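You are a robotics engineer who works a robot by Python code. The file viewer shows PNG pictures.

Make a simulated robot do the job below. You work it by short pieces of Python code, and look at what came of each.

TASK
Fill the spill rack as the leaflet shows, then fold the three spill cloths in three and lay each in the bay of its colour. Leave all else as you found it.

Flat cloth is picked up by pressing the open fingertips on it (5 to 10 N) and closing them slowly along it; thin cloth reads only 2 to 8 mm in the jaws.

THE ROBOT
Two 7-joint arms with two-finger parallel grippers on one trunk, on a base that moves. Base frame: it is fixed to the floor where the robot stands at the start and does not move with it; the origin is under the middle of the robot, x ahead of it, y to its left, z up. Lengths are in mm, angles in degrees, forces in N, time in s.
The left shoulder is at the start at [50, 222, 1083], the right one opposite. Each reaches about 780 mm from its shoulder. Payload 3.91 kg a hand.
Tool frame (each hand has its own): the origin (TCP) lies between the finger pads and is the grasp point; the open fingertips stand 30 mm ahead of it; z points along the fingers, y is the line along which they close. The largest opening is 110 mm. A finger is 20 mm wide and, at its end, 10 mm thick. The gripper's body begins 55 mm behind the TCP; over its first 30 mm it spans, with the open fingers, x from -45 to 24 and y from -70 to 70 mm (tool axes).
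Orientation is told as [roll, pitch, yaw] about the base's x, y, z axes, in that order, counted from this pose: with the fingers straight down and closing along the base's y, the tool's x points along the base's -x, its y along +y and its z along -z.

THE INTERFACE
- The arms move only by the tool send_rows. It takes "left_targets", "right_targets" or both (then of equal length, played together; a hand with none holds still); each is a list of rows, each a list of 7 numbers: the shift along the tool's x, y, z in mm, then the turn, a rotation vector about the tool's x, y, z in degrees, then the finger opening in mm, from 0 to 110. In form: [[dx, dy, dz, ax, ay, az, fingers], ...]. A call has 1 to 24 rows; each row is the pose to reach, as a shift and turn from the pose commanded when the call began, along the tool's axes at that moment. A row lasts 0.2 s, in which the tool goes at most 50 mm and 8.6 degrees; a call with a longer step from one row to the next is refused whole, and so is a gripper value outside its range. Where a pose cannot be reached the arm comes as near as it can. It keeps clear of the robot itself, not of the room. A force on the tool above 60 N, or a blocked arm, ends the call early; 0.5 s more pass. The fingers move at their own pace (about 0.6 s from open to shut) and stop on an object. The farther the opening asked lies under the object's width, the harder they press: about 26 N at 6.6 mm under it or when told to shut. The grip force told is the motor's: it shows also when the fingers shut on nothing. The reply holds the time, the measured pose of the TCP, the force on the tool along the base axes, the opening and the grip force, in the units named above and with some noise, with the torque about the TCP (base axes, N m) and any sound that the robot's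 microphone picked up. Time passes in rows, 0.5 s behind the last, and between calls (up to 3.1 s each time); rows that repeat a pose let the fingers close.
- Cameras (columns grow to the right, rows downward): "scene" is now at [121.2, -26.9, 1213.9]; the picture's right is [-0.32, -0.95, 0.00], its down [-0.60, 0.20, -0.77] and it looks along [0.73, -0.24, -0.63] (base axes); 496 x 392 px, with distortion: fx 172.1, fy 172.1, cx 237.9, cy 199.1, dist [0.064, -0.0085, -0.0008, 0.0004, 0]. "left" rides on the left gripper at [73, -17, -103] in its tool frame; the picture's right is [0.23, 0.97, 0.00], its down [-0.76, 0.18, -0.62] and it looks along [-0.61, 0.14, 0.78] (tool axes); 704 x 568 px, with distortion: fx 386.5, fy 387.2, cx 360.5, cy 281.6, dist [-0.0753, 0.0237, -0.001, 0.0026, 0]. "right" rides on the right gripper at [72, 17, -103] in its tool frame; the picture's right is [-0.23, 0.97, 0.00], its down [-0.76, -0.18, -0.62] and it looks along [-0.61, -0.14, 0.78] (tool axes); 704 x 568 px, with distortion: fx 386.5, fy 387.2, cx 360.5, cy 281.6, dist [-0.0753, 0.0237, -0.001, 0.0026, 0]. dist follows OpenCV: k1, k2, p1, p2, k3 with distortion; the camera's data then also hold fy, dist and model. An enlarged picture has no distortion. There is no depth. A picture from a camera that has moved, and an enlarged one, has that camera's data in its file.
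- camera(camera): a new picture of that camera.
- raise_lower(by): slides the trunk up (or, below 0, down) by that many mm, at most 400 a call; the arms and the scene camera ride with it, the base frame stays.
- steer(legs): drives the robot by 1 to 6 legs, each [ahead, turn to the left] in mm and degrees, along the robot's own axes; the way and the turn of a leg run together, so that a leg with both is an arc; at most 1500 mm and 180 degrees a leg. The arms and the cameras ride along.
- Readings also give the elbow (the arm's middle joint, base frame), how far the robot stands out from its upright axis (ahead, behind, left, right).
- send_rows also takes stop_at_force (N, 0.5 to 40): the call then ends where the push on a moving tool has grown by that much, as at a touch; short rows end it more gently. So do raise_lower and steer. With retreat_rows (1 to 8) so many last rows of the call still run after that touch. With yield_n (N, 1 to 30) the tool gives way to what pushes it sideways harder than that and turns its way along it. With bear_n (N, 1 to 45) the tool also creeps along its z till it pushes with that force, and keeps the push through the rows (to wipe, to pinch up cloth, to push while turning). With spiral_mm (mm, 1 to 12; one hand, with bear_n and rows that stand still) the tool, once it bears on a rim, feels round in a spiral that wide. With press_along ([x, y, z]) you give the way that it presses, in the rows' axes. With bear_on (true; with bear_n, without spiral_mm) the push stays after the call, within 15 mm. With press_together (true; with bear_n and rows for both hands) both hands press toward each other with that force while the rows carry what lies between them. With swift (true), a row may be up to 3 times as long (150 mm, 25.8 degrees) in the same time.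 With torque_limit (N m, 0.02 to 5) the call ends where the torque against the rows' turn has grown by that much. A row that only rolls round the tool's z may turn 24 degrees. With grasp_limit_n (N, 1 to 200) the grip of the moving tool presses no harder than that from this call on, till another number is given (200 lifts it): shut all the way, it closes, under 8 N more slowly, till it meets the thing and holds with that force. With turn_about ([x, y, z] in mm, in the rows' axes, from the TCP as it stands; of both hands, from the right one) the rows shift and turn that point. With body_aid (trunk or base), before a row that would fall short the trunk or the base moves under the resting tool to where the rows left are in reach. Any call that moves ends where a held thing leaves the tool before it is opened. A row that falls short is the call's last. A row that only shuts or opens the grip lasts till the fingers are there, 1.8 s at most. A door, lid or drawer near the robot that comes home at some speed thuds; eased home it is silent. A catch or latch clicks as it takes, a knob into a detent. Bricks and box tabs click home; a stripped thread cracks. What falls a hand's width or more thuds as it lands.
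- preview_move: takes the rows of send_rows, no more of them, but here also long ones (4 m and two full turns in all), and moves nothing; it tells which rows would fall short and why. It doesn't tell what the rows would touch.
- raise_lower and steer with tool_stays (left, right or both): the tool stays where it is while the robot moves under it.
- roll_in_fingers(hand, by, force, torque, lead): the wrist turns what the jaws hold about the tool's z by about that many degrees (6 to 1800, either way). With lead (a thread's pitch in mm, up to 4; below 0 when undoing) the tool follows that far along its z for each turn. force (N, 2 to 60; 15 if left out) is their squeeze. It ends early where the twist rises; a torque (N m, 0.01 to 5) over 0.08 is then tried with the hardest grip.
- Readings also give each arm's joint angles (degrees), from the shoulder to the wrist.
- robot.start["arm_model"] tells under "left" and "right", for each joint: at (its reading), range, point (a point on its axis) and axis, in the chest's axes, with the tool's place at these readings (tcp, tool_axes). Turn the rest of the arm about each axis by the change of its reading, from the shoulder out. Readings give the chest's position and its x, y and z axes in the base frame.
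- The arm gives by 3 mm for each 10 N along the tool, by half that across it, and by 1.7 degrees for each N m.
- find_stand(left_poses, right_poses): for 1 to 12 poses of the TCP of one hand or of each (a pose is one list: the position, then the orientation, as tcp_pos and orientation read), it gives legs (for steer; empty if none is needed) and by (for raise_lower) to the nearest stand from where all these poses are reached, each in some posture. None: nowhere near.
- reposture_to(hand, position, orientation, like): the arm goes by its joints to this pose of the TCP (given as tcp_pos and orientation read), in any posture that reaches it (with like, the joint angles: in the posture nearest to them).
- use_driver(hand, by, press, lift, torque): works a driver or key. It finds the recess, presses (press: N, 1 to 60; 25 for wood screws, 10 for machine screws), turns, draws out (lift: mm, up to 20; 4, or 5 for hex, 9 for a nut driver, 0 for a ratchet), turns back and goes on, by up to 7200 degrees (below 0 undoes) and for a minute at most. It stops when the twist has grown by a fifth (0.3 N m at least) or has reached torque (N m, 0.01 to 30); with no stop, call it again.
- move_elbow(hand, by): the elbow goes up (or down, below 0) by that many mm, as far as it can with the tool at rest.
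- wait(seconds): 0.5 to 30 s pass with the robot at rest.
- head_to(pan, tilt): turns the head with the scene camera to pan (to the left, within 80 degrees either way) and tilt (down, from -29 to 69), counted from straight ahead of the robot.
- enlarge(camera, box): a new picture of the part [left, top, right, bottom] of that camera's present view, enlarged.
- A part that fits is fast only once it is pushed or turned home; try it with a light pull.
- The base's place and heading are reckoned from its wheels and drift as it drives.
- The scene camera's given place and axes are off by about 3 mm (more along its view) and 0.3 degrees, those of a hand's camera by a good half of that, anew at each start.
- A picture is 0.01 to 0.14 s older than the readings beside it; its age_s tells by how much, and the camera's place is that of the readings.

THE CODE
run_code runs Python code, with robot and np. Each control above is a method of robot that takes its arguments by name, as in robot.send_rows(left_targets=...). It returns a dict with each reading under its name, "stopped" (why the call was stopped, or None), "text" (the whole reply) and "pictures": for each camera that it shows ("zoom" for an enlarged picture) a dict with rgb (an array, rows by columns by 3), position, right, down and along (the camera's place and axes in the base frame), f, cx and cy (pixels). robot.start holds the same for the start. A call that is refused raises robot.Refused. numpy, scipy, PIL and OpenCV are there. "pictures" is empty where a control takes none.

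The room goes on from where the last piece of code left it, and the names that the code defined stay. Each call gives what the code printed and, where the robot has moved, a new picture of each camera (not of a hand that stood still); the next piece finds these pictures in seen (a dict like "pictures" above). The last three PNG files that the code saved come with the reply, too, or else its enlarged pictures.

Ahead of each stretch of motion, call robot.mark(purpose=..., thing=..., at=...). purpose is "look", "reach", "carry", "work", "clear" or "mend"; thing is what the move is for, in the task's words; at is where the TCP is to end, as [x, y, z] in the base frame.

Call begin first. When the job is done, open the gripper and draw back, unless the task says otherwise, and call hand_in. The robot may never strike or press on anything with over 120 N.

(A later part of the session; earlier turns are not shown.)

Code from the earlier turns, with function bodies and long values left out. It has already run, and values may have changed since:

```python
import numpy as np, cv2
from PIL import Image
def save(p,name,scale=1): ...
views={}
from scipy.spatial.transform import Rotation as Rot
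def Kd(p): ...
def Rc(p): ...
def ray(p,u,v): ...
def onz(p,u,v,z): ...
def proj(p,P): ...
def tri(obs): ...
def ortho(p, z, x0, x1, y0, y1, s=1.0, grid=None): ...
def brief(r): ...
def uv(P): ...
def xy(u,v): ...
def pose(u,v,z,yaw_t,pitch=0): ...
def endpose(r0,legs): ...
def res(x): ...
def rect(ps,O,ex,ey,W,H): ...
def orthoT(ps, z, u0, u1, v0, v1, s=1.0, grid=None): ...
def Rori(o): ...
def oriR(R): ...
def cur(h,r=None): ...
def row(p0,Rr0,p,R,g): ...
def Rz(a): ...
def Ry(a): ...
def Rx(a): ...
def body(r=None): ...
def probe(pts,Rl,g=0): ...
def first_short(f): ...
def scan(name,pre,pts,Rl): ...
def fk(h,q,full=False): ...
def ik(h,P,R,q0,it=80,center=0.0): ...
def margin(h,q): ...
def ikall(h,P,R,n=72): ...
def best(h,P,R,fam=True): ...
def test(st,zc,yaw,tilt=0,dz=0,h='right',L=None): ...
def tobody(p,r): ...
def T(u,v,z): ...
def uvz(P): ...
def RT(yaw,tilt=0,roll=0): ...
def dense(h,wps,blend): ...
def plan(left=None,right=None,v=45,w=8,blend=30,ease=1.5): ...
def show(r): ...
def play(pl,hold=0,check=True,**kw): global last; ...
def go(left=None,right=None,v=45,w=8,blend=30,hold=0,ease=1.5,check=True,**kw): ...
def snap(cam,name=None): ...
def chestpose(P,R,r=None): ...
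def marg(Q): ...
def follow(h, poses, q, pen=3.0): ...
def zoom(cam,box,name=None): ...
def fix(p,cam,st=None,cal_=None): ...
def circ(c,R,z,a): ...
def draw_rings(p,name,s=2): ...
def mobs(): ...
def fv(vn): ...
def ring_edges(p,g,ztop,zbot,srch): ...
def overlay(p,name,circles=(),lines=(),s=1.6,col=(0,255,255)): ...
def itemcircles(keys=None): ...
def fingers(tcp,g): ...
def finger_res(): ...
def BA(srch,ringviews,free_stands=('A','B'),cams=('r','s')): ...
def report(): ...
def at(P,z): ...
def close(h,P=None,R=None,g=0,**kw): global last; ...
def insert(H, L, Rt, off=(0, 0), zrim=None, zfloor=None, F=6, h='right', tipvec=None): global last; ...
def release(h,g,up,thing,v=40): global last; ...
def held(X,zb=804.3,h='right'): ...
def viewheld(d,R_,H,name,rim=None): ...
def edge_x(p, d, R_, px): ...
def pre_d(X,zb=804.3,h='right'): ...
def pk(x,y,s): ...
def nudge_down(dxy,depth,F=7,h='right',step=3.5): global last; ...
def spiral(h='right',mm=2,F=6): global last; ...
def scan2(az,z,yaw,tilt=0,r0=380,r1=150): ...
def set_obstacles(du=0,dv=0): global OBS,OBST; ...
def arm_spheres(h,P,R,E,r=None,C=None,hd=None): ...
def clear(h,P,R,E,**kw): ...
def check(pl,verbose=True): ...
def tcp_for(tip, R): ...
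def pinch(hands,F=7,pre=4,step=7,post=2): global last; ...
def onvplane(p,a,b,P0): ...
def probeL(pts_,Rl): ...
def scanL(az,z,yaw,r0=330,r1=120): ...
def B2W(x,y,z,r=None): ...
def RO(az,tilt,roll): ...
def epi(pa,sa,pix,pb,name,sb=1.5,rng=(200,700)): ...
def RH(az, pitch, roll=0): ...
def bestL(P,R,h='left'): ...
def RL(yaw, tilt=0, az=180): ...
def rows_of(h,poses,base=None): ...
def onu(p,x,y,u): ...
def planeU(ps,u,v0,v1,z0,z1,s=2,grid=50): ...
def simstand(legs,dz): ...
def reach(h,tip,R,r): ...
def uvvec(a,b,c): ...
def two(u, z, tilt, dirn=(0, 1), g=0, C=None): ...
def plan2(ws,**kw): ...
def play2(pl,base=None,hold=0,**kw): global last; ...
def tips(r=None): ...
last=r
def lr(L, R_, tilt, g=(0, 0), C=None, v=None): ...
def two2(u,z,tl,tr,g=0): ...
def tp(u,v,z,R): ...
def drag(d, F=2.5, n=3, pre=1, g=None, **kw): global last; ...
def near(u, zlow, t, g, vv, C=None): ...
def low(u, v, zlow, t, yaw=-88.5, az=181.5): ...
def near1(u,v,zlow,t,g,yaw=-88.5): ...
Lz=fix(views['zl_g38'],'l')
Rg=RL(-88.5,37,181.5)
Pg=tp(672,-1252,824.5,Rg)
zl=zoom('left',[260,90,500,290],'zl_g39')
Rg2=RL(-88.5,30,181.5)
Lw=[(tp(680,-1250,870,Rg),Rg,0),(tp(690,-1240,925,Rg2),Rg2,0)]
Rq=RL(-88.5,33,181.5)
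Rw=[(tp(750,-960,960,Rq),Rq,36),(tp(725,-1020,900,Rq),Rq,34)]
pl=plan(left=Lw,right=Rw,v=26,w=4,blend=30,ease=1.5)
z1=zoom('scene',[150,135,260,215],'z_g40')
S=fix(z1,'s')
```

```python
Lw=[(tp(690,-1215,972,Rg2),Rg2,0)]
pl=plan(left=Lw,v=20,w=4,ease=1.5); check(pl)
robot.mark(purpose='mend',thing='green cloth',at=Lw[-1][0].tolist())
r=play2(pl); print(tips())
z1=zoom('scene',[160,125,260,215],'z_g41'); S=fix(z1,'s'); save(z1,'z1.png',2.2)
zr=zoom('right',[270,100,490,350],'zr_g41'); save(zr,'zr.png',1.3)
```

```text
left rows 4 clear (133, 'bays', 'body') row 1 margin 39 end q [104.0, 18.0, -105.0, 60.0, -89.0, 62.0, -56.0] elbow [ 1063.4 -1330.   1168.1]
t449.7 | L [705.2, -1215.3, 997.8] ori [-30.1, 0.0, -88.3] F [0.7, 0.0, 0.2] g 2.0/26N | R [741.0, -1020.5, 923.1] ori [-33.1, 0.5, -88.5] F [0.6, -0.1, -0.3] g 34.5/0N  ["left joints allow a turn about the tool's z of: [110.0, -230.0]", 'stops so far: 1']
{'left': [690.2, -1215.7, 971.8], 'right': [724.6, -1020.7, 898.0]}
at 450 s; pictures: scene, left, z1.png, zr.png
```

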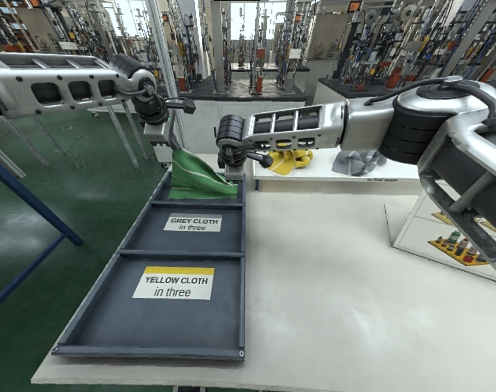

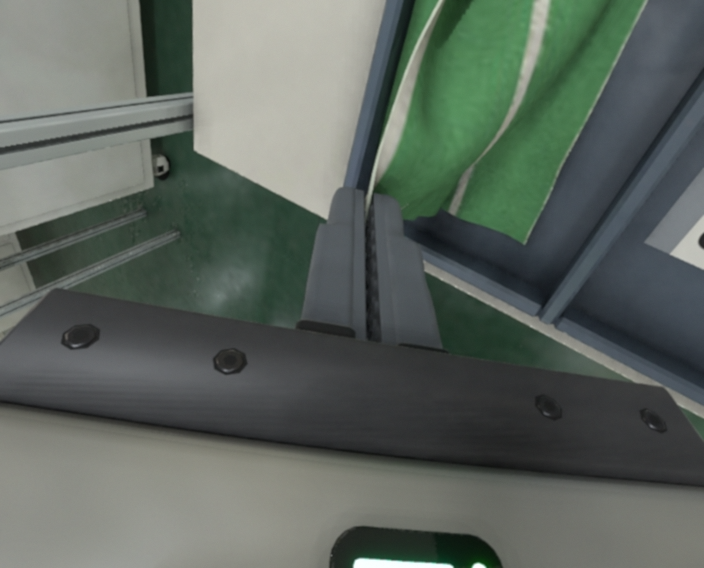

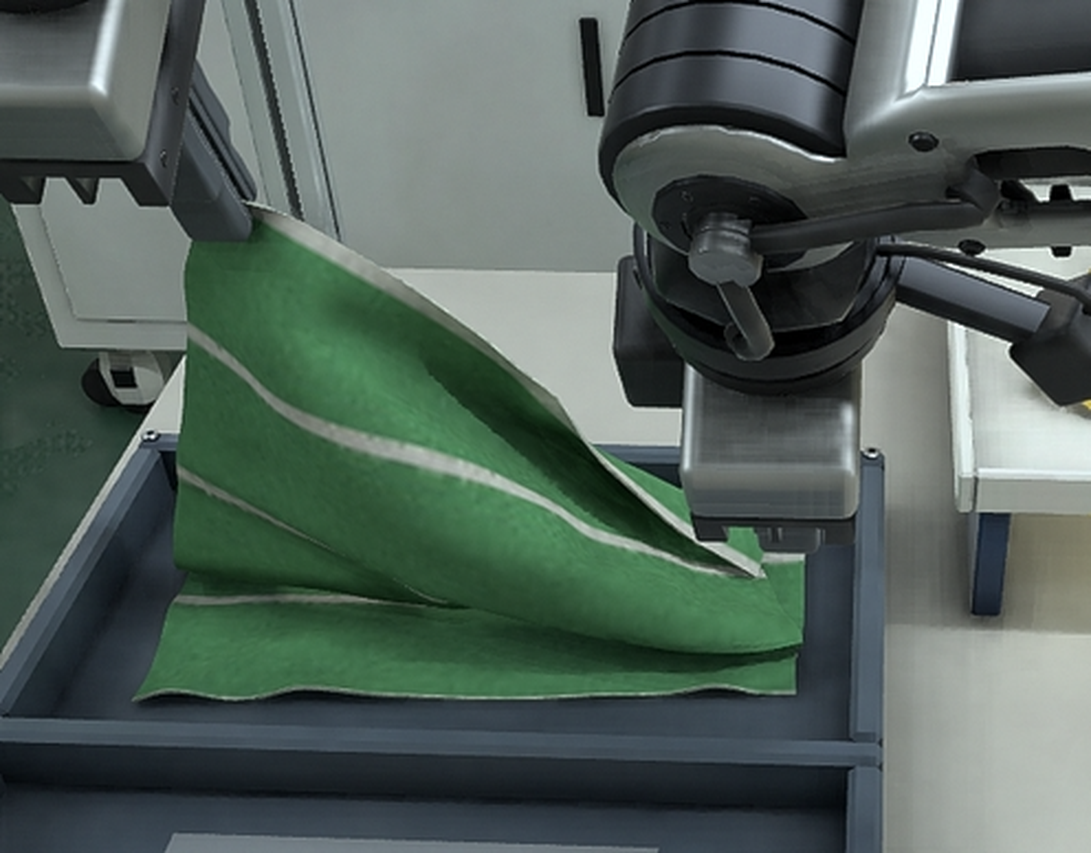

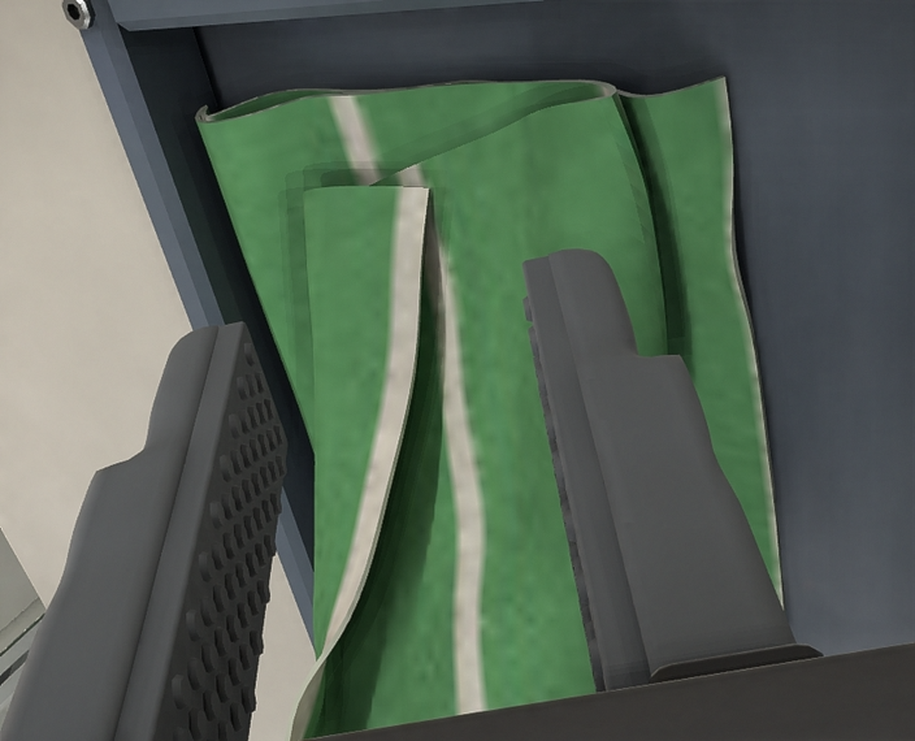

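```python
def curve3(p1,pts1,p2,pts2,n=300):
    # for each point of pts1 the 3D point whose ray meets the polyline pts2 best
    q=np.array(pts2,float); s=np.r_[0,np.cumsum(np.linalg.norm(np.diff(q,axis=0),axis=1))]; t=np.linspace(0,s[-1],n)
    Q=np.c_[np.interp(t,s,q[:,0]),np.interp(t,s,q[:,1])]; out=[]
    for a in pts1:
        best=min(((tri([(p1,*a),(p2,*b)]),i) for i,b in enumerate(Q)),key=lambda x:x[0][1][0]+x[0][1][1])
        out.append((uvz(best[0][0]).tolist(),best[0][1][0],best[1]))
    return out
Rz_=fix(views['zr_g41'],'r')
hemR=[pk(*p,1.3) for p in [(428,188),(425,260),(419,340),(408,420),(392,490),(372,565),(345,630),(322,662)]]
hemS=[pk(*p,2.2) for p in [(766,578),(740,565),(700,540),(660,510),(620,474),(590,445),(556,398)]]
for x in curve3(Rz_,hemR,S,hemS): print(x)
stR=[pk(*p,1.3) for p in [(412,170),(440,270),(452,360),(462,450),(470,540),(469,640)]]
stS=[pk(*p,2.2) for p in [(765,578),(720,570),(660,556),(600,535),(540,503),(480,478),(420,460)]]
print()
for x in curve3(Rz_,stR,S,stS): print(x)
print(uvz(tri([(S,*pk(766,578,2.2)),(Rz_,*pk(428,188,1.3))])[0]),tri([(S,*pk(766,578,2.2)),(Rz_,*pk(428,188,1.3))])[1])
```

```text
([672.6, -1038.7, 812.8], 0.0, 11)
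([675.3, -1050.1, 822.5], 0.0, 47)
([678.6, -1062.0, 834.4], 0.0, 87)
([681.1, -1073.5, 847.0], 0.0, 129)
([682.2, -1083.1, 858.4], 0.0, 167)
([682.6, -1093.6, 870.7], 0.0, 210)
([680.7, -1102.8, 881.8], 0.0, 251)
([677.2, -1108.1, 887.6], 0.0, 276)

([662.2, -1039.4, 803.0], 0.1, 6)
([673.3, -1056.4, 815.0], 0.1, 43)
([677.0, -1074.5, 822.3], 0.0, 82)
([683.1, -1090.3, 833.3], 0.1, 119)
([689.9, -1104.6, 846.1], 0.1, 156)
([694.8, -1120.8, 860.4], 0.0, 200)
[  676.  -1035.7   815.1] [1.9, 1.9]
at 450 s; pictures: none, as the robot has not moved
```

```python
def roll_u(R,deg):
    # turn about the table's u axis; positive brings the wrist toward +v
    ax=uvvec(1,0,0); return Rot.from_rotvec(np.radians(-deg)*ax).as_matrix()@R
def tvec(x): return (Rz(14.8)@x).round(3)
def nearR(N,R,g):
    c=R[:,1]*np.sign(tvec(R[:,1])[0]); return (T(*N)-g/2*c-30*R[:,2],R,g)
for yaw,tl,ro in [(-88.5,38,28),(-88.5,34,25),(-95,36,25),(-100,36,25)]:
    Rr2=roll_u(RL(yaw,tl,181.5),ro); print(yaw,tl,ro,'d',tvec(Rr2[:,2]),'x',tvec(Rr2[:,0]))
    for N in [(702,-1078,839),(670,-1078,838),(668,-1057,824)]:
        w=nearR(N,Rr2,24); cp=chestpose(w[0],Rr2); Q,E=ikall('right',*cp); m=marg(Q); m[(Q[:,1]>100)|(Q[:,5]<-20)]=-99
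        ok=Q[:,6]>0; mm=np.where(ok,m,-99); i=mm.argmax(); print('   ',N,round(mm[i]),Q[i].round().tolist())
print(last['right_joint angles'])
```

```text
-88.5 38 28 d [-0.615 -0.384 -0.688] x [-0.026  0.883 -0.469]
    (702, -1078, 839) 11 [54.0, 16.0, -55.0, 80.0, -152.0, 63.0, 161.0]
    (670, -1078, 838) 15 [58.0, 13.0, -54.0, 70.0, -149.0, 58.0, 157.0]
    (668, -1057, 824) 16 [56.0, 16.0, -55.0, 72.0, -147.0, 56.0, 156.0]
-88.5 34 25 d [-0.559 -0.364 -0.745] x [-0.026  0.906 -0.422]
    (702, -1078, 839) 15 [57.0, 14.0, -54.0, 76.0, -147.0, 66.0, 157.0]
    (670, -1078, 838) 20 [60.0, 11.0, -54.0, 66.0, -144.0, 62.0, 151.0]
    (668, -1057, 824) 21 [59.0, 15.0, -54.0, 68.0, -143.0, 60.0, 151.0]
-95 36 25 d [-0.588 -0.356 -0.727] x [ 0.066  0.874 -0.481]
    (702, -1078, 839) 10 [53.0, 12.0, -50.0, 78.0, -153.0, 67.0, 162.0]
    (670, -1078, 838) 14 [57.0, 10.0, -50.0, 68.0, -150.0, 63.0, 157.0]
    (668, -1057, 824) 16 [55.0, 13.0, -50.0, 69.0, -148.0, 61.0, 156.0]
-100 36 25 d [-0.588 -0.356 -0.727] x [ 0.136  0.842 -0.522]
    (702, -1078, 839) 8 [51.0, 10.0, -45.0, 78.0, -155.0, 69.0, 164.0]
    (670, -1078, 838) 11 [55.0, 8.0, -45.0, 68.0, -153.0, 64.0, 159.0]
    (668, -1057, 824) 13 [53.0, 12.0, -45.0, 70.0, -151.0, 62.0, 158.0]
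[98.0, 18.0, -105.1, 83.4, -114.5, 71.7, 172.4]
at 450 s; pictures: none, as the robot has not moved
```

```python
Rr2=roll_u(RL(-88.5,37,181.5),28)
w=nearR((700,-1077,840),Rr2,24)
pl=plan(right=[(w[0]+uvvec(14,12,22),Rr2,26),w],v=18,w=6,blend=12,ease=1.2); check(pl)
robot.mark(purpose='mend',thing='green cloth',at=w[0].tolist())
r=play2(pl); print(tips(),r['right_joint angles'])
z1=zoom('scene',[160,125,260,215],'z_g42'); S=fix(z1,'s'); save(z1,'z1.png',2.2)
zr=zoom('right',[220,60,500,300],'zr_g42'); save(zr,'zr.png',1.3)
```

```text
right rows 8 clear (32, 'bays', 'body') row 8 margin -3 end q [61.0, 19.0, -64.0, 79.0, -145.0, 59.0, 166.0] elbow [ 967.5 -740.6  967.6]
t451.8 | L [705.1, -1215.3, 997.7] ori [-30.1, 0.0, -88.3] F [-0.1, 0.0, 0.9] g 2.0/27N | R [707.9, -1061.9, 866.2] ori [-37.7, -28.1, -88.2] F [-0.2, 0.6, -0.1] g 24.6/0N  ["right joints allow a turn about the tool's z of: [30.0, -360.0]", 'stops so far: 1']
{'left': [690.1, -1215.7, 971.7], 'right': [690.0, -1073.6, 845.3]} [62.5, 19.4, -67.5, 78.7, -144.0, 57.6, 168.6]
at 452 s; pictures: scene, right, z1.png, zr.png
```

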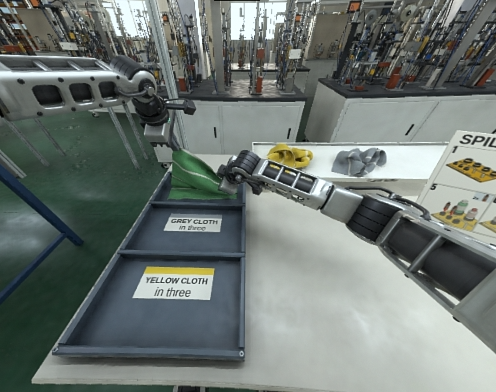

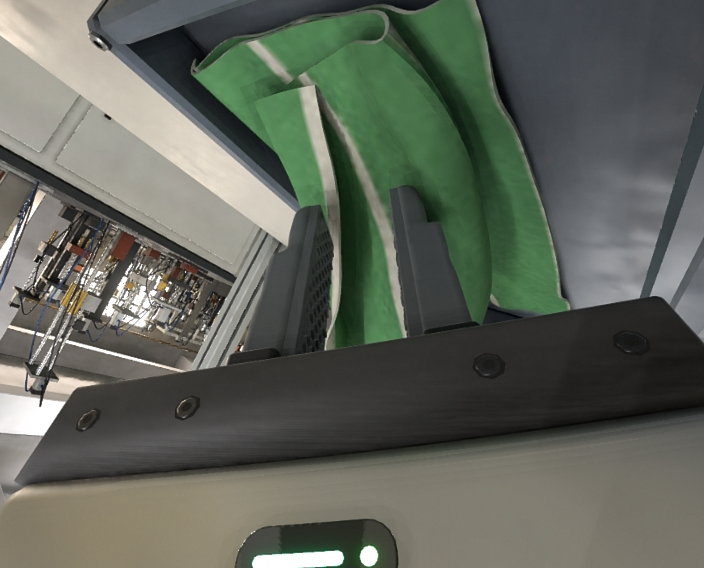

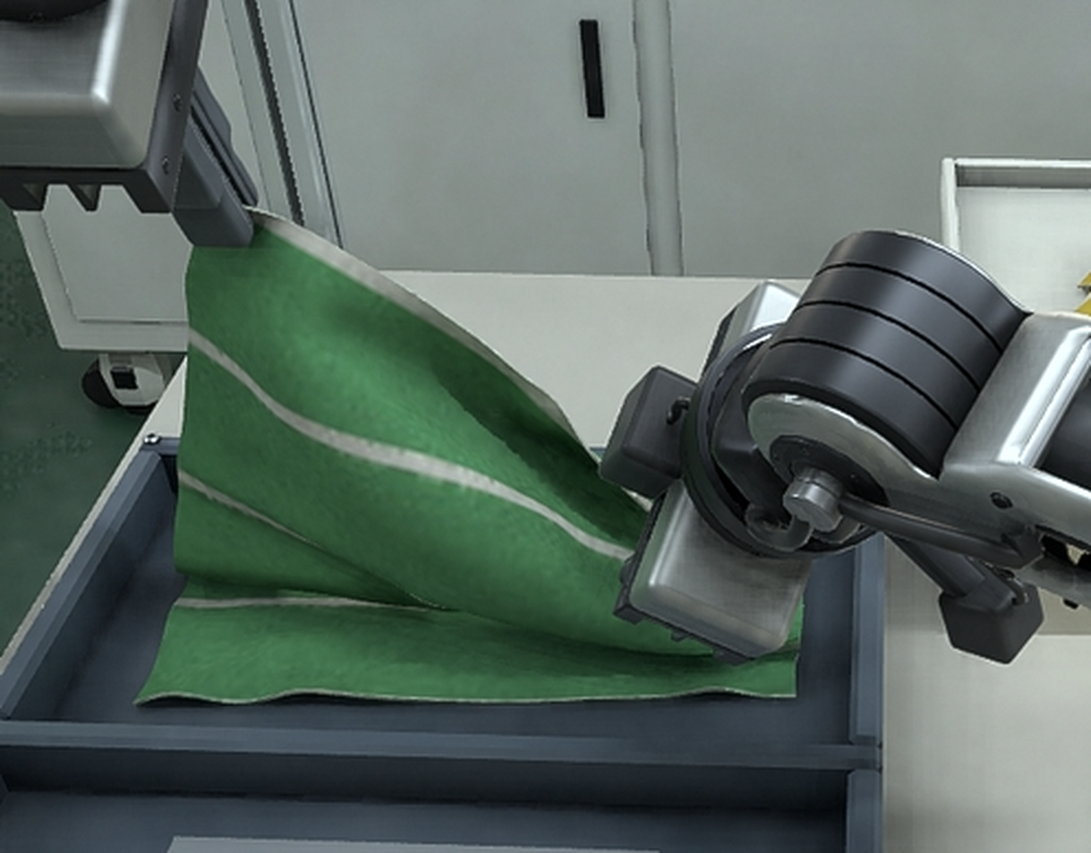

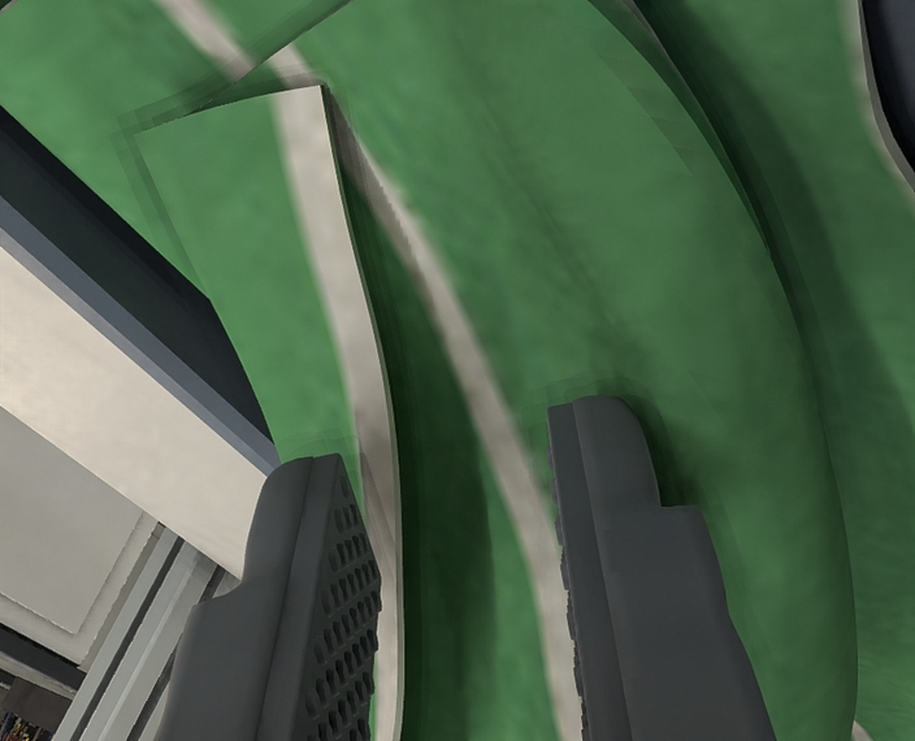

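```python
R2=fix(views['zr_g42'],'r')
hem2=[pk(*p,1.3) for p in [(321,87),(345,190),(372,300),(392,400),(401,500),(403,620),(400,735)]]
for x in curve3(R2,hem2,Rz_,hemR): print(x)
print('crest end',uvz(tri([(R2,*pk(135,134,1.3)),(Rz_,*pk(304,189,1.3))])[0]))
w1=nearR((671,-1076,839),Rr2,26); w2=nearR((668,-1057,825),Rr2,24)
pl=plan(right=[w1,w2],v=9,w=6,blend=6,ease=1.2); check(pl)
robot.mark(purpose='mend',thing='green cloth',at=w2[0].tolist())
r=play2(pl); print(tips())
zr=zoom('right',[220,60,500,300],'zr_g43'); save(zr,'zr.png',1.3)
```

```text
([671.0, -1041.0, 811.0], 0.0, 4)
([673.3, -1049.6, 818.7], 0.0, 37)
([674.2, -1061.1, 826.3], 0.0, 77)
([674.7, -1072.4, 834.1], 0.0, 116)
([677.0, -1080.5, 844.8], 0.0, 153)
([678.7, -1090.6, 858.7], 0.0, 201)
([676.6, -1104.7, 872.4], 0.0, 257)
crest end [  646.3 -1036.9   821.2]
right rows 7 clear (21, 'bays', 'body') row 7 margin 4 end q [64.0, 20.0, -68.0, 71.0, -139.0, 51.0, 163.0] elbow [ 961.8 -735.7  982.5]
t454.0 | L [705.2, -1215.4, 997.8] ori [-30.1, 0.0, -88.3] F [0.4, -1.1, -0.7] g 2.0/26N | R [677.6, -1043.4, 853.9] ori [-37.7, -28.2, -88.6] F [0.6, -0.1, 0.0] g 24.6/0N  ["right joints allow a turn about the tool's z of: [40.0, -360.0]", 'stops so far: 1']
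{'left': [690.1, -1215.8, 971.8], 'right': [659.6, -1055.1, 833.0]}
at 454 s; pictures: scene, right, zr.png
```

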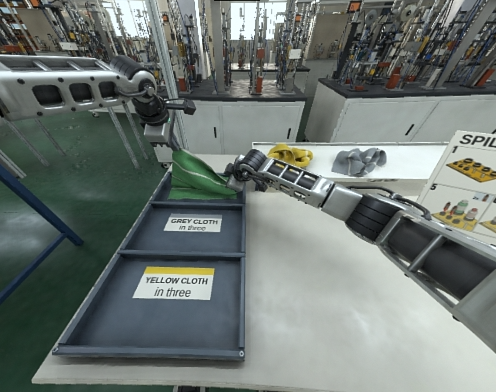

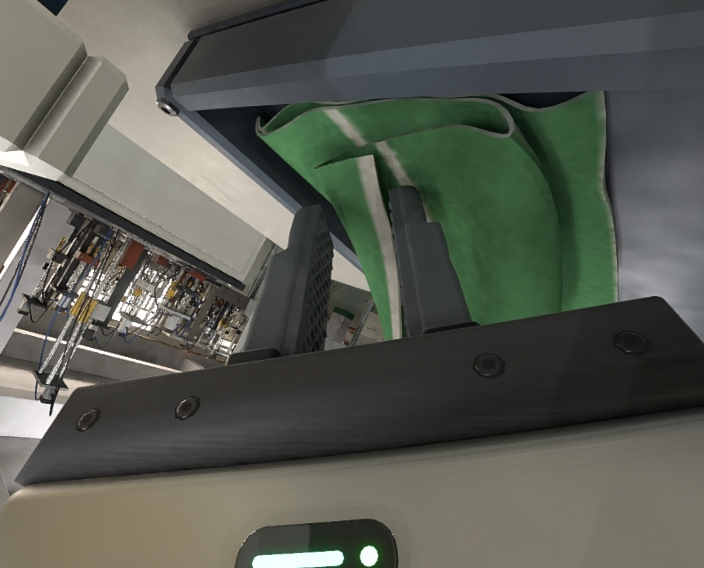

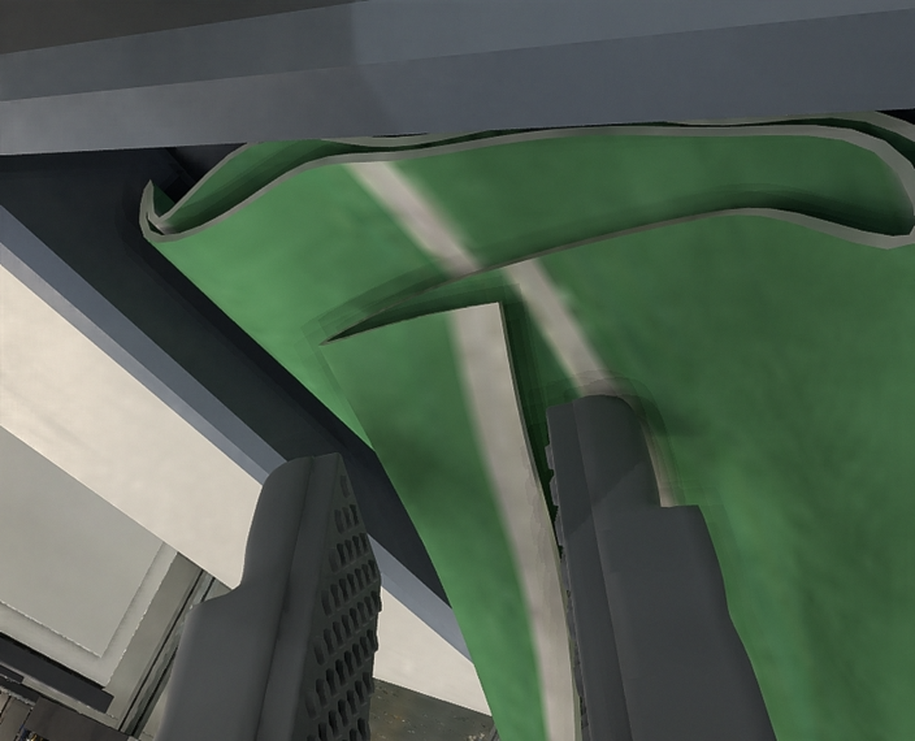

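```python
R3=fix(views['zr_g43'],'r')
hem3=[T(671.5,-1040,812),T(674,-1050,820),T(676,-1061,830),T(678,-1073,841),T(680,-1082,852),T(681,-1092,865)]
P,Rr=cur('right'); tipc=P+30*Rr[:,2]
c=Rr[:,1]*np.sign(tvec(Rr[:,1])[0]); N=tipc+12.3*c; F=tipc-12.3*c
lines=[hem3,[N-10*Rr[:,0],N+10*Rr[:,0],N+10*Rr[:,0]-20*Rr[:,2]],[F-10*Rr[:,0],F+10*Rr[:,0],F+10*Rr[:,0]-20*Rr[:,2]],[T(646.3,-1036.9,821.2),T(671.5,-1040,812)]]
overlay(R3,'ov.png',lines=lines,s=1.3)
print(uvz(N),uvz(F))
for X in hem3: print(((X-tipc)@np.c_[Rr[:,0],c,Rr[:,2]]).round(1))
```

```text
[  669.4 -1058.4   826.4] [  649.7 -1051.8   839.6]
[22.9 16.8  1.6]
[10.3 17.2 -1.6]
[-4.2 16.3 -5.5]
[-20.   15.2  -9.7]
[-33.1  13.3 -15.1]
[-48.1   9.8 -20.9]
at 454 s; pictures: ov.png
```

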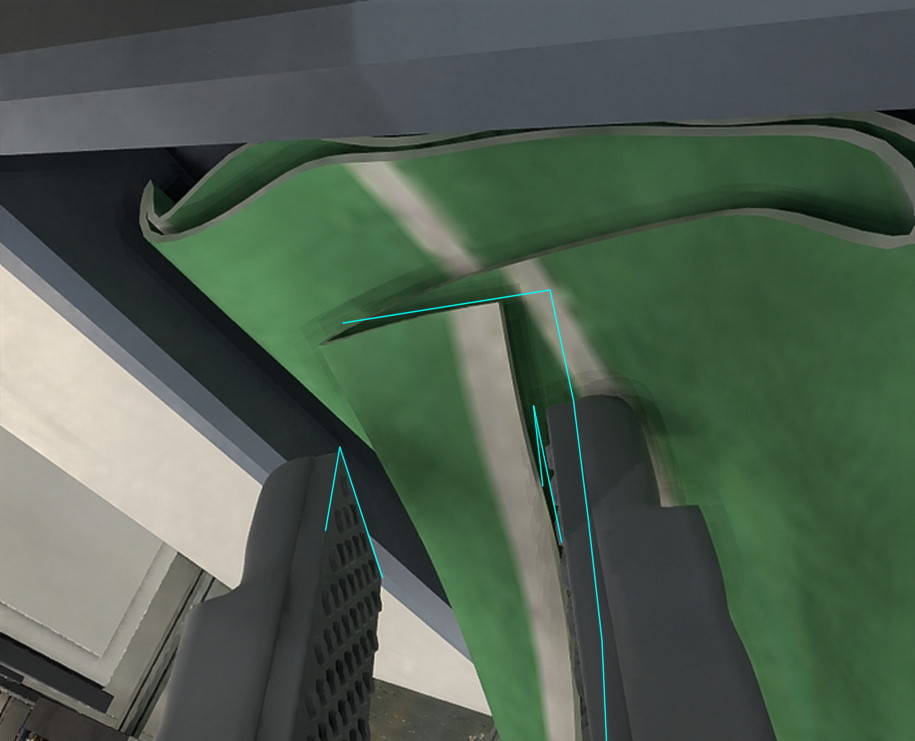

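```python
Nn=uvz(N+4.5*Rr[:,2]).tolist()
Rr3=roll_u(RL(-88.5,42,181.5),29)
seq=[nearR(Nn,roll_u(RL(-88.5,40,181.5),28.5),24),nearR(Nn,Rr3,18),nearR(Nn,Rr3,11),nearR(Nn,Rr3,5),nearR(np.array(Nn)+[-1,0,1],Rr3,0)]
pl={'right':seq}; check(pl)
r=play2(pl); print(tips())
zr=zoom('right',[220,60,500,300],'zr_g44'); save(zr,'zr.png',1.3)
```

```text
right rows 5 clear (2, 'bays', 'body') row 5 margin 3 end q [58.0, 19.0, -65.0, 75.0, -152.0, 52.0, 169.0] elbow [ 974.2 -738.2  957.2]
t455.3 | L [705.2, -1215.4, 997.8] ori [-30.1, 0.0, -88.3] F [-0.2, 0.0, 0.2] g 2.0/26N | R [685.6, -1047.9, 843.6] ori [-42.8, -29.0, -88.3] F [0.6, 0.3, -0.3] g 1.6/26N  ["right joints allow a turn about the tool's z of: [20.0, -360.0]", 'stops so far: 1']
{'left': [690.1, -1215.8, 971.8], 'right': [665.6, -1059.2, 824.3]}
at 455 s; pictures: scene, right, zr.png
```

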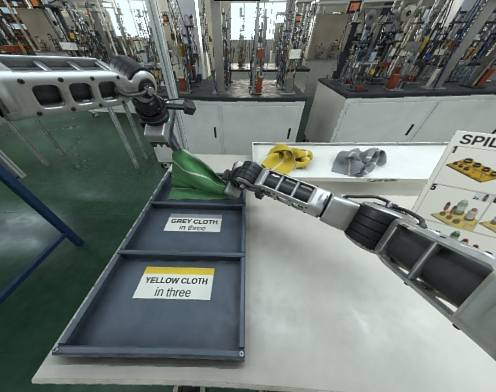

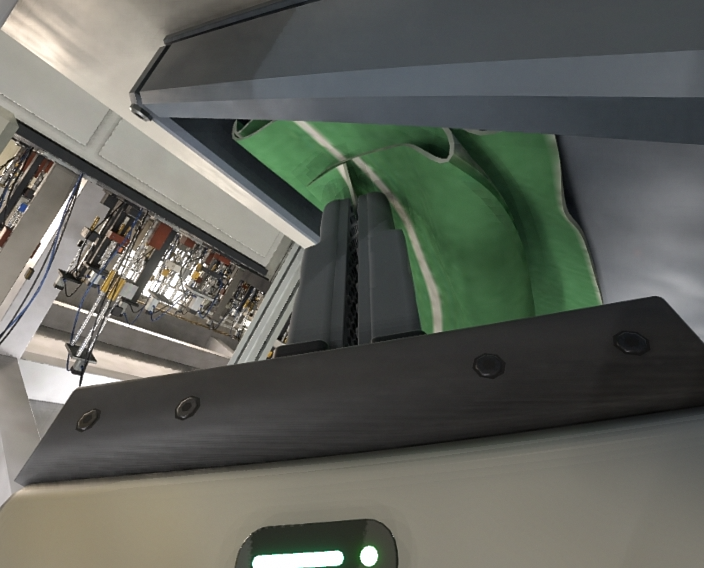

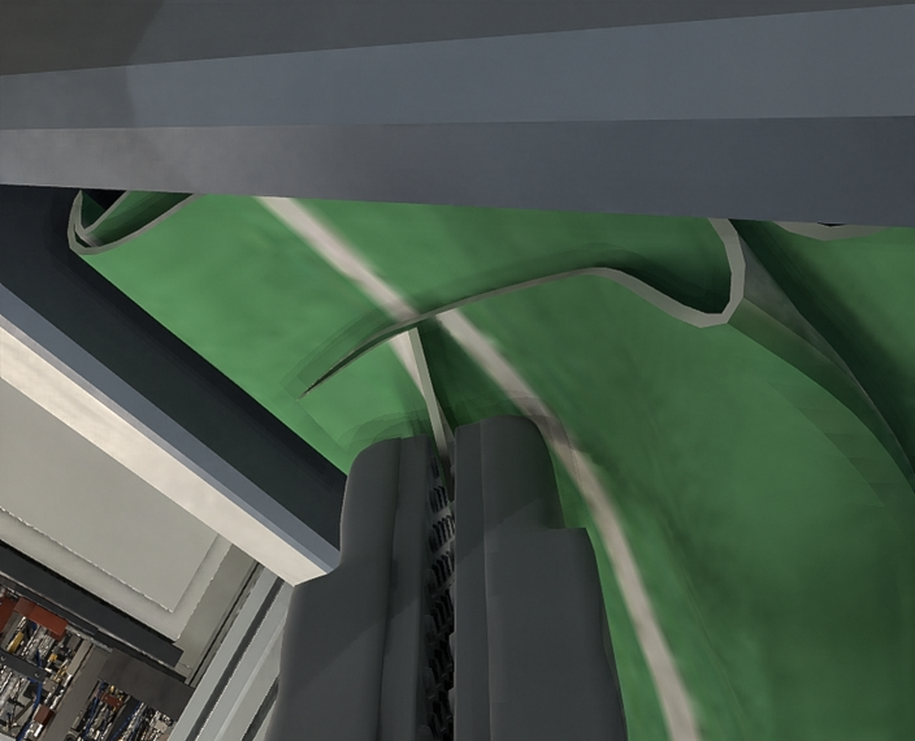

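```python
CL=dict(vc=-1152,sep=214,skew=-0.026,yaw={'left':-88.5,'right':-88.5},dl=0,roll={'left':-12,'right':0})
def two(u,z,tilt,dirn=(0,1),g=0,C=None):
    C=C or CL; out={}
    for h,s in (('left',-1),('right',1)):
        tl=tilt[h] if isinstance(tilt,dict) else tilt
        dv=s*C['sep']/2; R=roll_u(RL(C['yaw'][h],tl,180-np.degrees(C['skew'])),C.get('roll',{}).get(h,0)); d=np.array(dirn,float); d=d/max(1e-9,np.linalg.norm(d))*(C['dl'] if h=='left' else 0)
        tip=T(u+C['skew']*dv+d[0],C['vc']+dv,z+d[1]); out[h]=(tip-30*R[:,2],R,g)
    return out
Pl,Rl=cur('left'); Pr,Rr=cur('right')
Ra=roll_u(RL(-88.5,38,181.5),24); Rb=roll_u(RL(-88.5,36,181.5),10); Rlb=roll_u(RL(-88.5,34,181.5),-4)
ws=[{'left':(Pl+uvvec(-2,-6,2),Rl,0),'right':(tp(668,-1057,865,Ra),Ra,0)},{'left':(tp(680,-1250,1030,Rlb),Rlb,0),'right':(tp(672,-1048,990,Rb),Rb,0)},two(655,1130,45),two(648,1212,52)]
pl=plan2(ws,v=30,w=5,blend=30,ease=2); check(pl)
print([round(float(np.linalg.norm((a[0]+25*a[1][:,2])-(b[0]+25*b[1][:,2]))),1) for a,b in zip(pl['left'],pl['right'])])
```

```text
left rows 15 clear (173, 'bays', 'body') row 1 margin 33 end q [115.0, 18.0, -89.0, 41.0, -85.0, 61.0, -69.0] elbow [ 1083.7 -1326.5  1227. ]
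right rows 15 clear (15, 'bays', 'body') row 1 margin 4 end q [108.0, 1.0, -64.0, 46.0, -137.0, 88.0, 137.0] elbow [ 960.6 -835.8 1201.6]
[213.2, 205.0, 201.2, 199.4, 200.8, 202.9, 205.8, 208.4, 209.8, 211.6, 213.3, 214.6, 214.8, 214.7, 214.7]
at 455 s; pictures: none, as the robot has not moved
```

```python
robot.mark(purpose='carry',thing='green cloth',at=((ws[-1]['left'][0]+ws[-1]['right'][0])/2).tolist())
r=play2(pl); print(tips(),r['right_joint angles'])
```

```text
t458.8 | L [674.7, -1261.6, 1231.6] ori [-51.8, 12.2, -88.7] F [-0.7, -0.2, -0.4] g 2.0/26N | R [669.7, -1045.9, 1230.4] ori [-52.3, 0.2, -88.3] F [-0.1, 0.7, 0.2] g 1.6/26N  ["left joints allow a turn about the tool's z of: [100.0, -240.0]", "right joints allow a turn about the tool's z of: [40.0, -310.0]", 'stops so far: 1']
{'left': [651.0, -1258.2, 1213.5], 'right': [646.0, -1046.6, 1212.1]} [107.6, 1.1, -65.0, 46.9, -136.5, 87.5, 137.6]
at 459 s; pictures: scene, right, left
```

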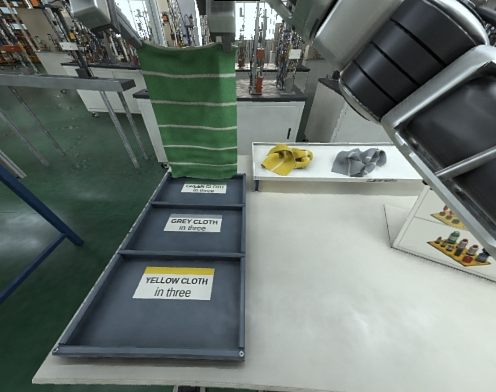

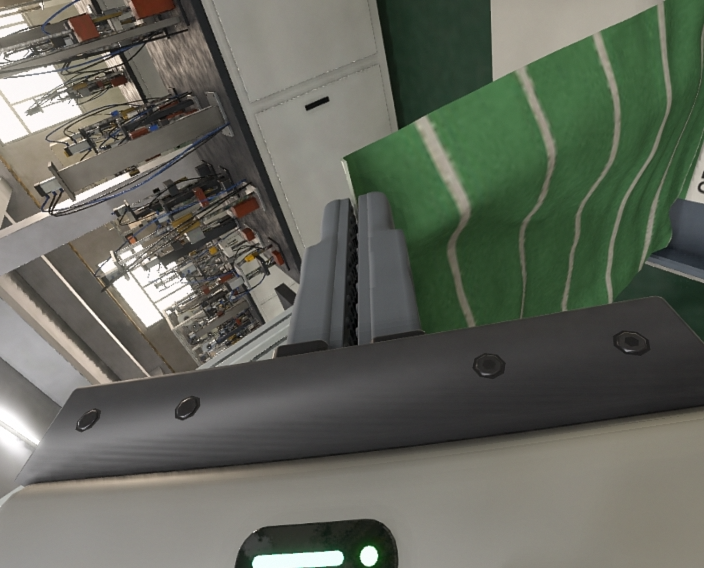

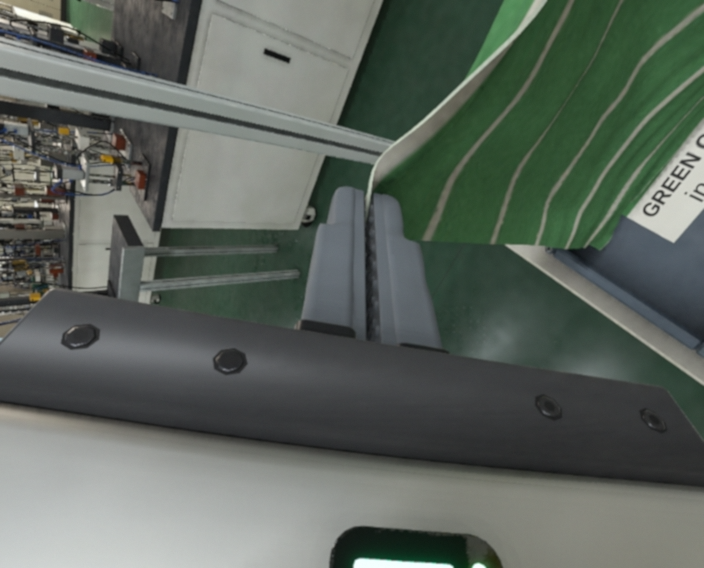

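```python
z1=zoom('scene',[120,30,270,200],'z_g45'); S=fix(z1,'s'); save(z1,'z1.png',1.6)
Image.fromarray(planeU(S,642,-1320,-980,790,1240,s=2.1)).save('p.png')
pr=snap('right','r_g45'); pl_=snap('left','l_g45'); Image.fromarray(np.hstack([pl_['rgb'],pr['rgb']])).save('lr.png')
```

```text
at 460 s; pictures: z1.png, p.png, lr.png
```

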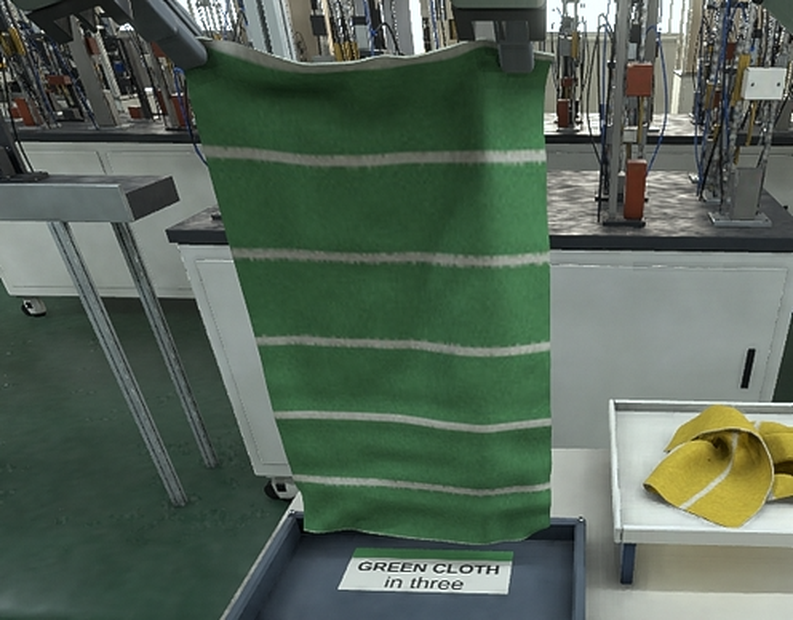

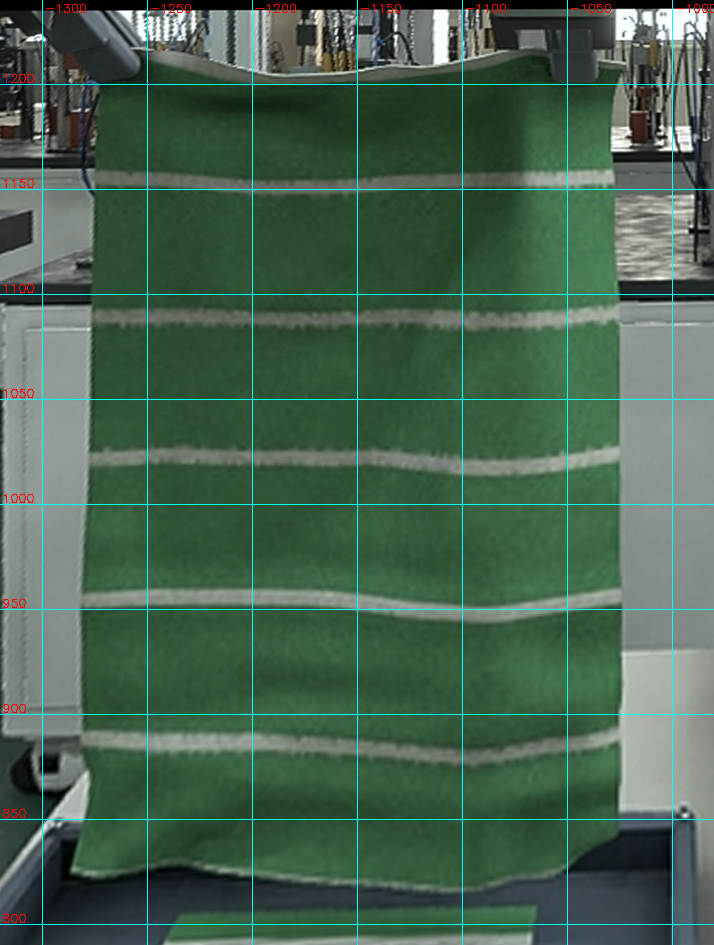

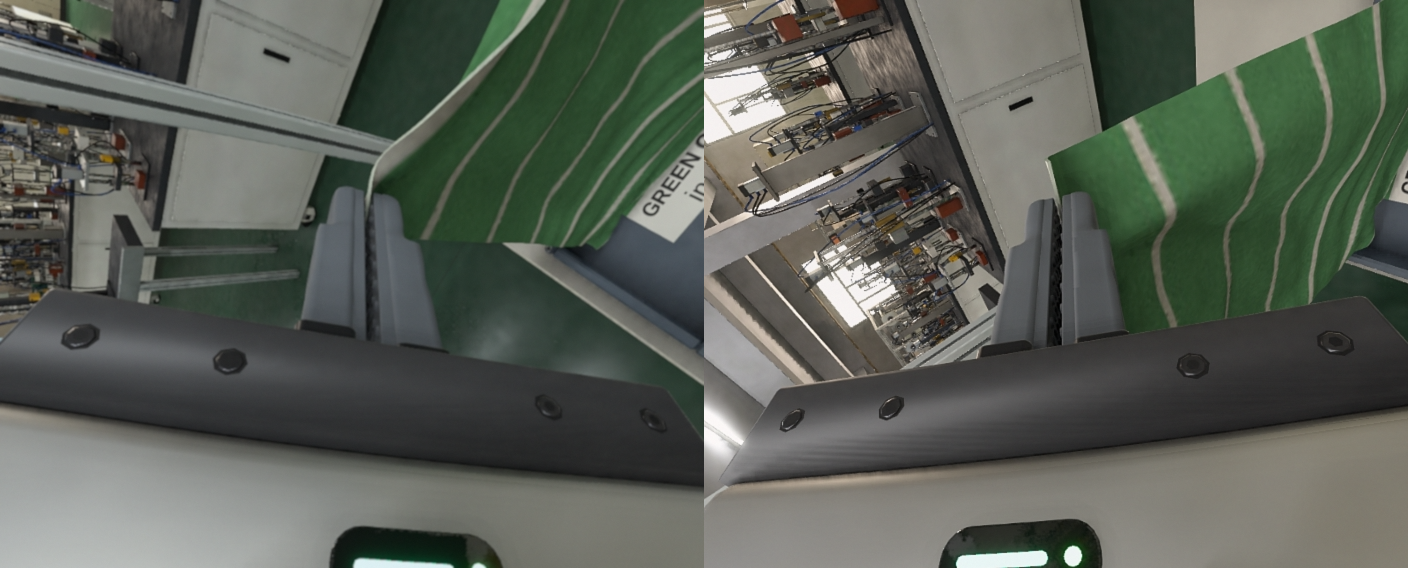

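```python
CL=dict(vc=-1145,sep=217,skew=-0.026,yaw={'left':-88.5,'right':-88.5},dl=0,roll={'left':-10,'right':0})
ws=[two(651,1188,50),two(678,1168,43),two(715,1128,32),two(782,1060,14)]
pl=plan2(ws,v=18,w=5,blend=12,ease=1.5); res=check(pl); assert min(res.values())>15
robot.mark(purpose='work',thing='green cloth',at=((ws[-1]['left'][0]+ws[-1]['right'][0])/2).tolist())
r=play2(pl); print(tips())
a=orthoT([fix(snap('right','r_g46'),'r')],806,590,830,-1320,-970,s=2.4,grid=50); b=orthoT([fix(snap('left','l_g46'),'l')],806,590,830,-1320,-970,s=2.4,grid=50)
Image.fromarray(np.vstack([a,b])).save('o1.png')
```

```text
left rows 12 clear (261, 'bays', 'upper') row 12 margin 31 end q [114.0, 29.0, -100.0, 63.0, -69.0, 84.0, -65.0] elbow [ 1106.6 -1375.9  1209.6]
right rows 12 clear (275, 'leaflet', 'fore') row 12 margin 3 end q [96.0, 9.0, -65.0, 67.0, -109.0, 111.0, 153.0] elbow [ 939.1 -799.3 1145.5]
t463.4 | L [791.1, -1259.5, 1088.9] ori [-13.6, 9.9, -88.7] F [0.5, 0.4, 0.0] g 2.0/26N | R [785.0, -1035.8, 1089.1] ori [-13.7, -0.3, -88.8] F [0.0, 0.3, 0.3] g 1.6/26N  ["left joints allow a turn about the tool's z of: [100.0, -250.0]", "right joints allow a turn about the tool's z of: [20.0, -320.0]", 'stops so far: 1']
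{'left': [783.9, -1254.7, 1060.2], 'right': [777.9, -1036.1, 1060.0]}
at 464 s; pictures: scene, right, left, o1.png
```

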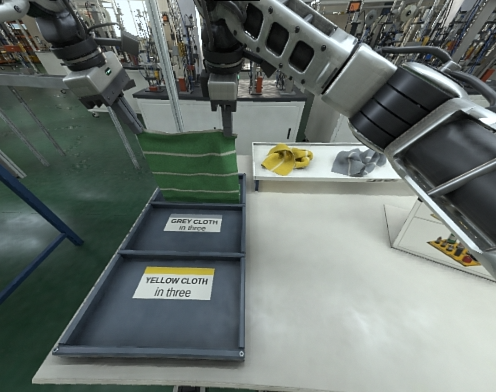

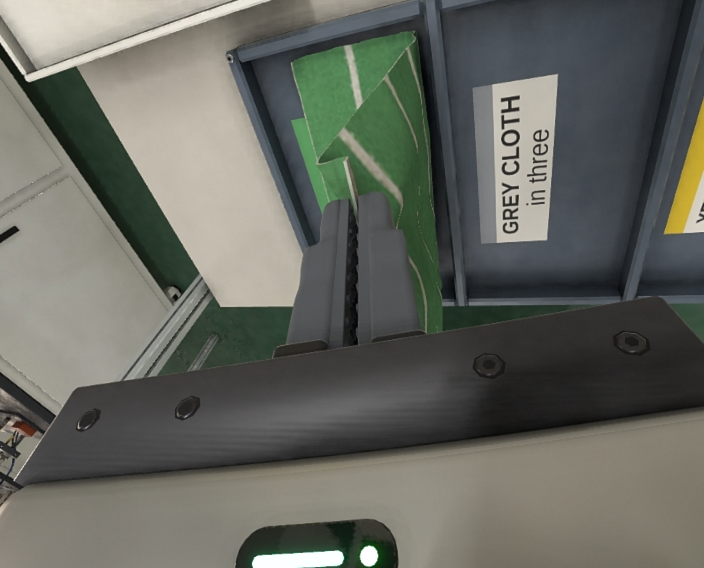

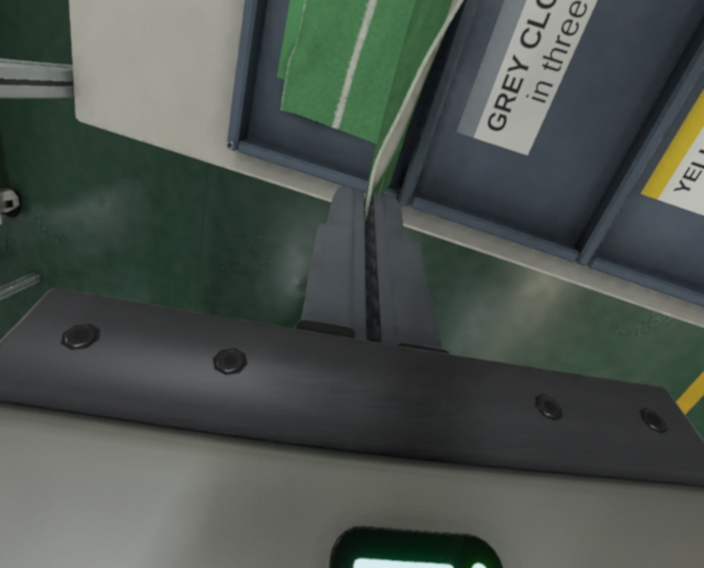

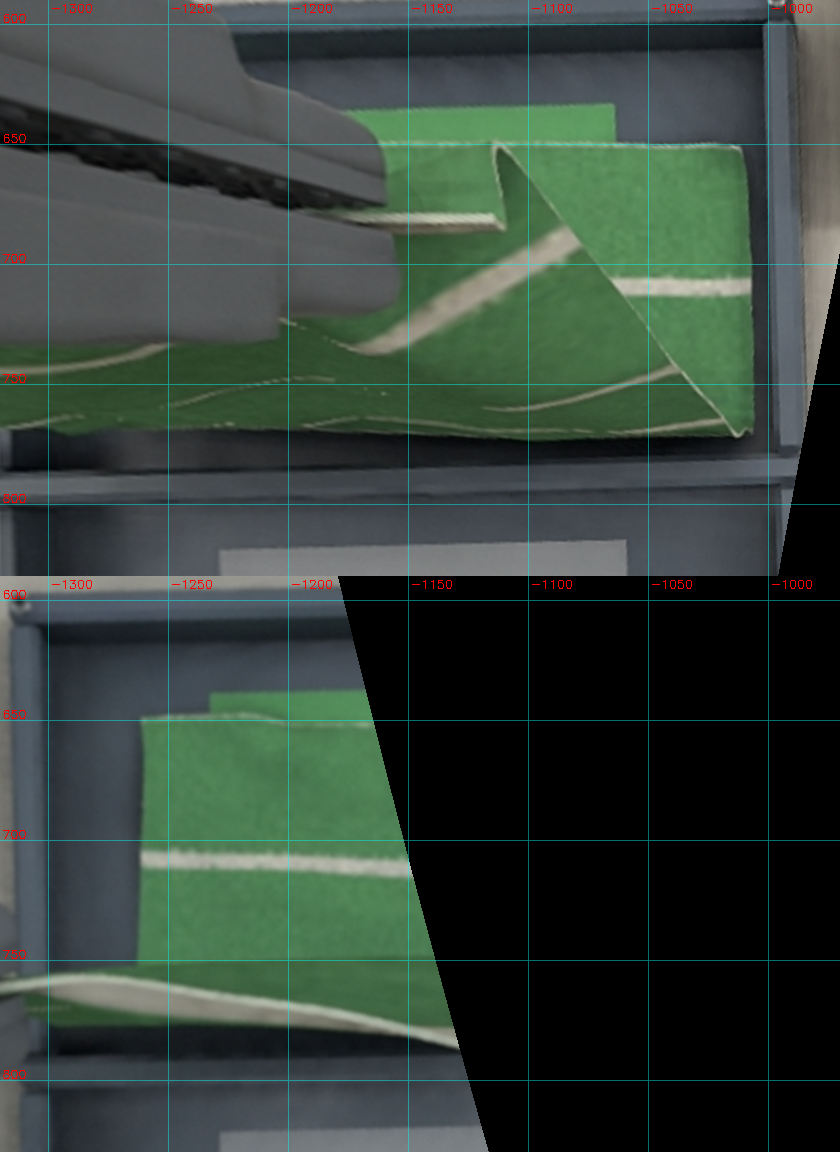

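```python
CL['skew']=-0.005
ws=[two(757,1061,19),two(720,1053,27),two(682,1009,34),two(650,957,39),two(640,934,40)]
pl=plan2(ws,v=18,w=5,blend=15,ease=1.5); res=check(pl); assert min(res.values())>15
robot.mark(purpose='work',thing='green cloth',at=((ws[-1]['left'][0]+ws[-1]['right'][0])/2).tolist())
r=play2(pl); print(tips())
z1=zoom('scene',[140,125,260,225],'z_g47'); S=fix(z1,'s'); save(z1,'z1.png',1.8)
a=orthoT([fix(snap('right','r_g47'),'r')],809,590,830,-1320,-970,s=2.4,grid=50); c=orthoT([S],809,590,830,-1320,-970,s=2.4,grid=50)
Image.fromarray(np.vstack([a,c])).save('o1.png')
```

```text
left rows 13 clear (118, 'bays', 'body') row 13 margin 32 end q [93.0, 21.0, -99.0, 50.0, -88.0, 46.0, -66.0] elbow [ 1063.1 -1345.6  1116.3]
right rows 13 clear (118, 'shelf', 'body') row 13 margin 7 end q [84.0, 10.0, -79.0, 60.0, -135.0, 76.0, 152.0] elbow [ 936.7 -794.1 1077.8]
t467.3 | L [660.7, -1259.8, 956.4] ori [-39.9, 10.5, -88.5] F [0.6, -0.3, 0.2] g 2.0/25N | R [659.9, -1036.6, 956.4] ori [-40.0, 0.9, -88.7] F [-0.3, -0.7, 0.5] g 1.6/26N  ["left joints allow a turn about the tool's z of: [100.0, -240.0]", "right joints allow a turn about the tool's z of: [20.0, -330.0]", 'stops so far: 1']
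{'left': [641.4, -1256.1, 933.8], 'right': [640.6, -1036.7, 933.4]}
at 468 s; pictures: scene, right, left, z1.png, o1.png
```

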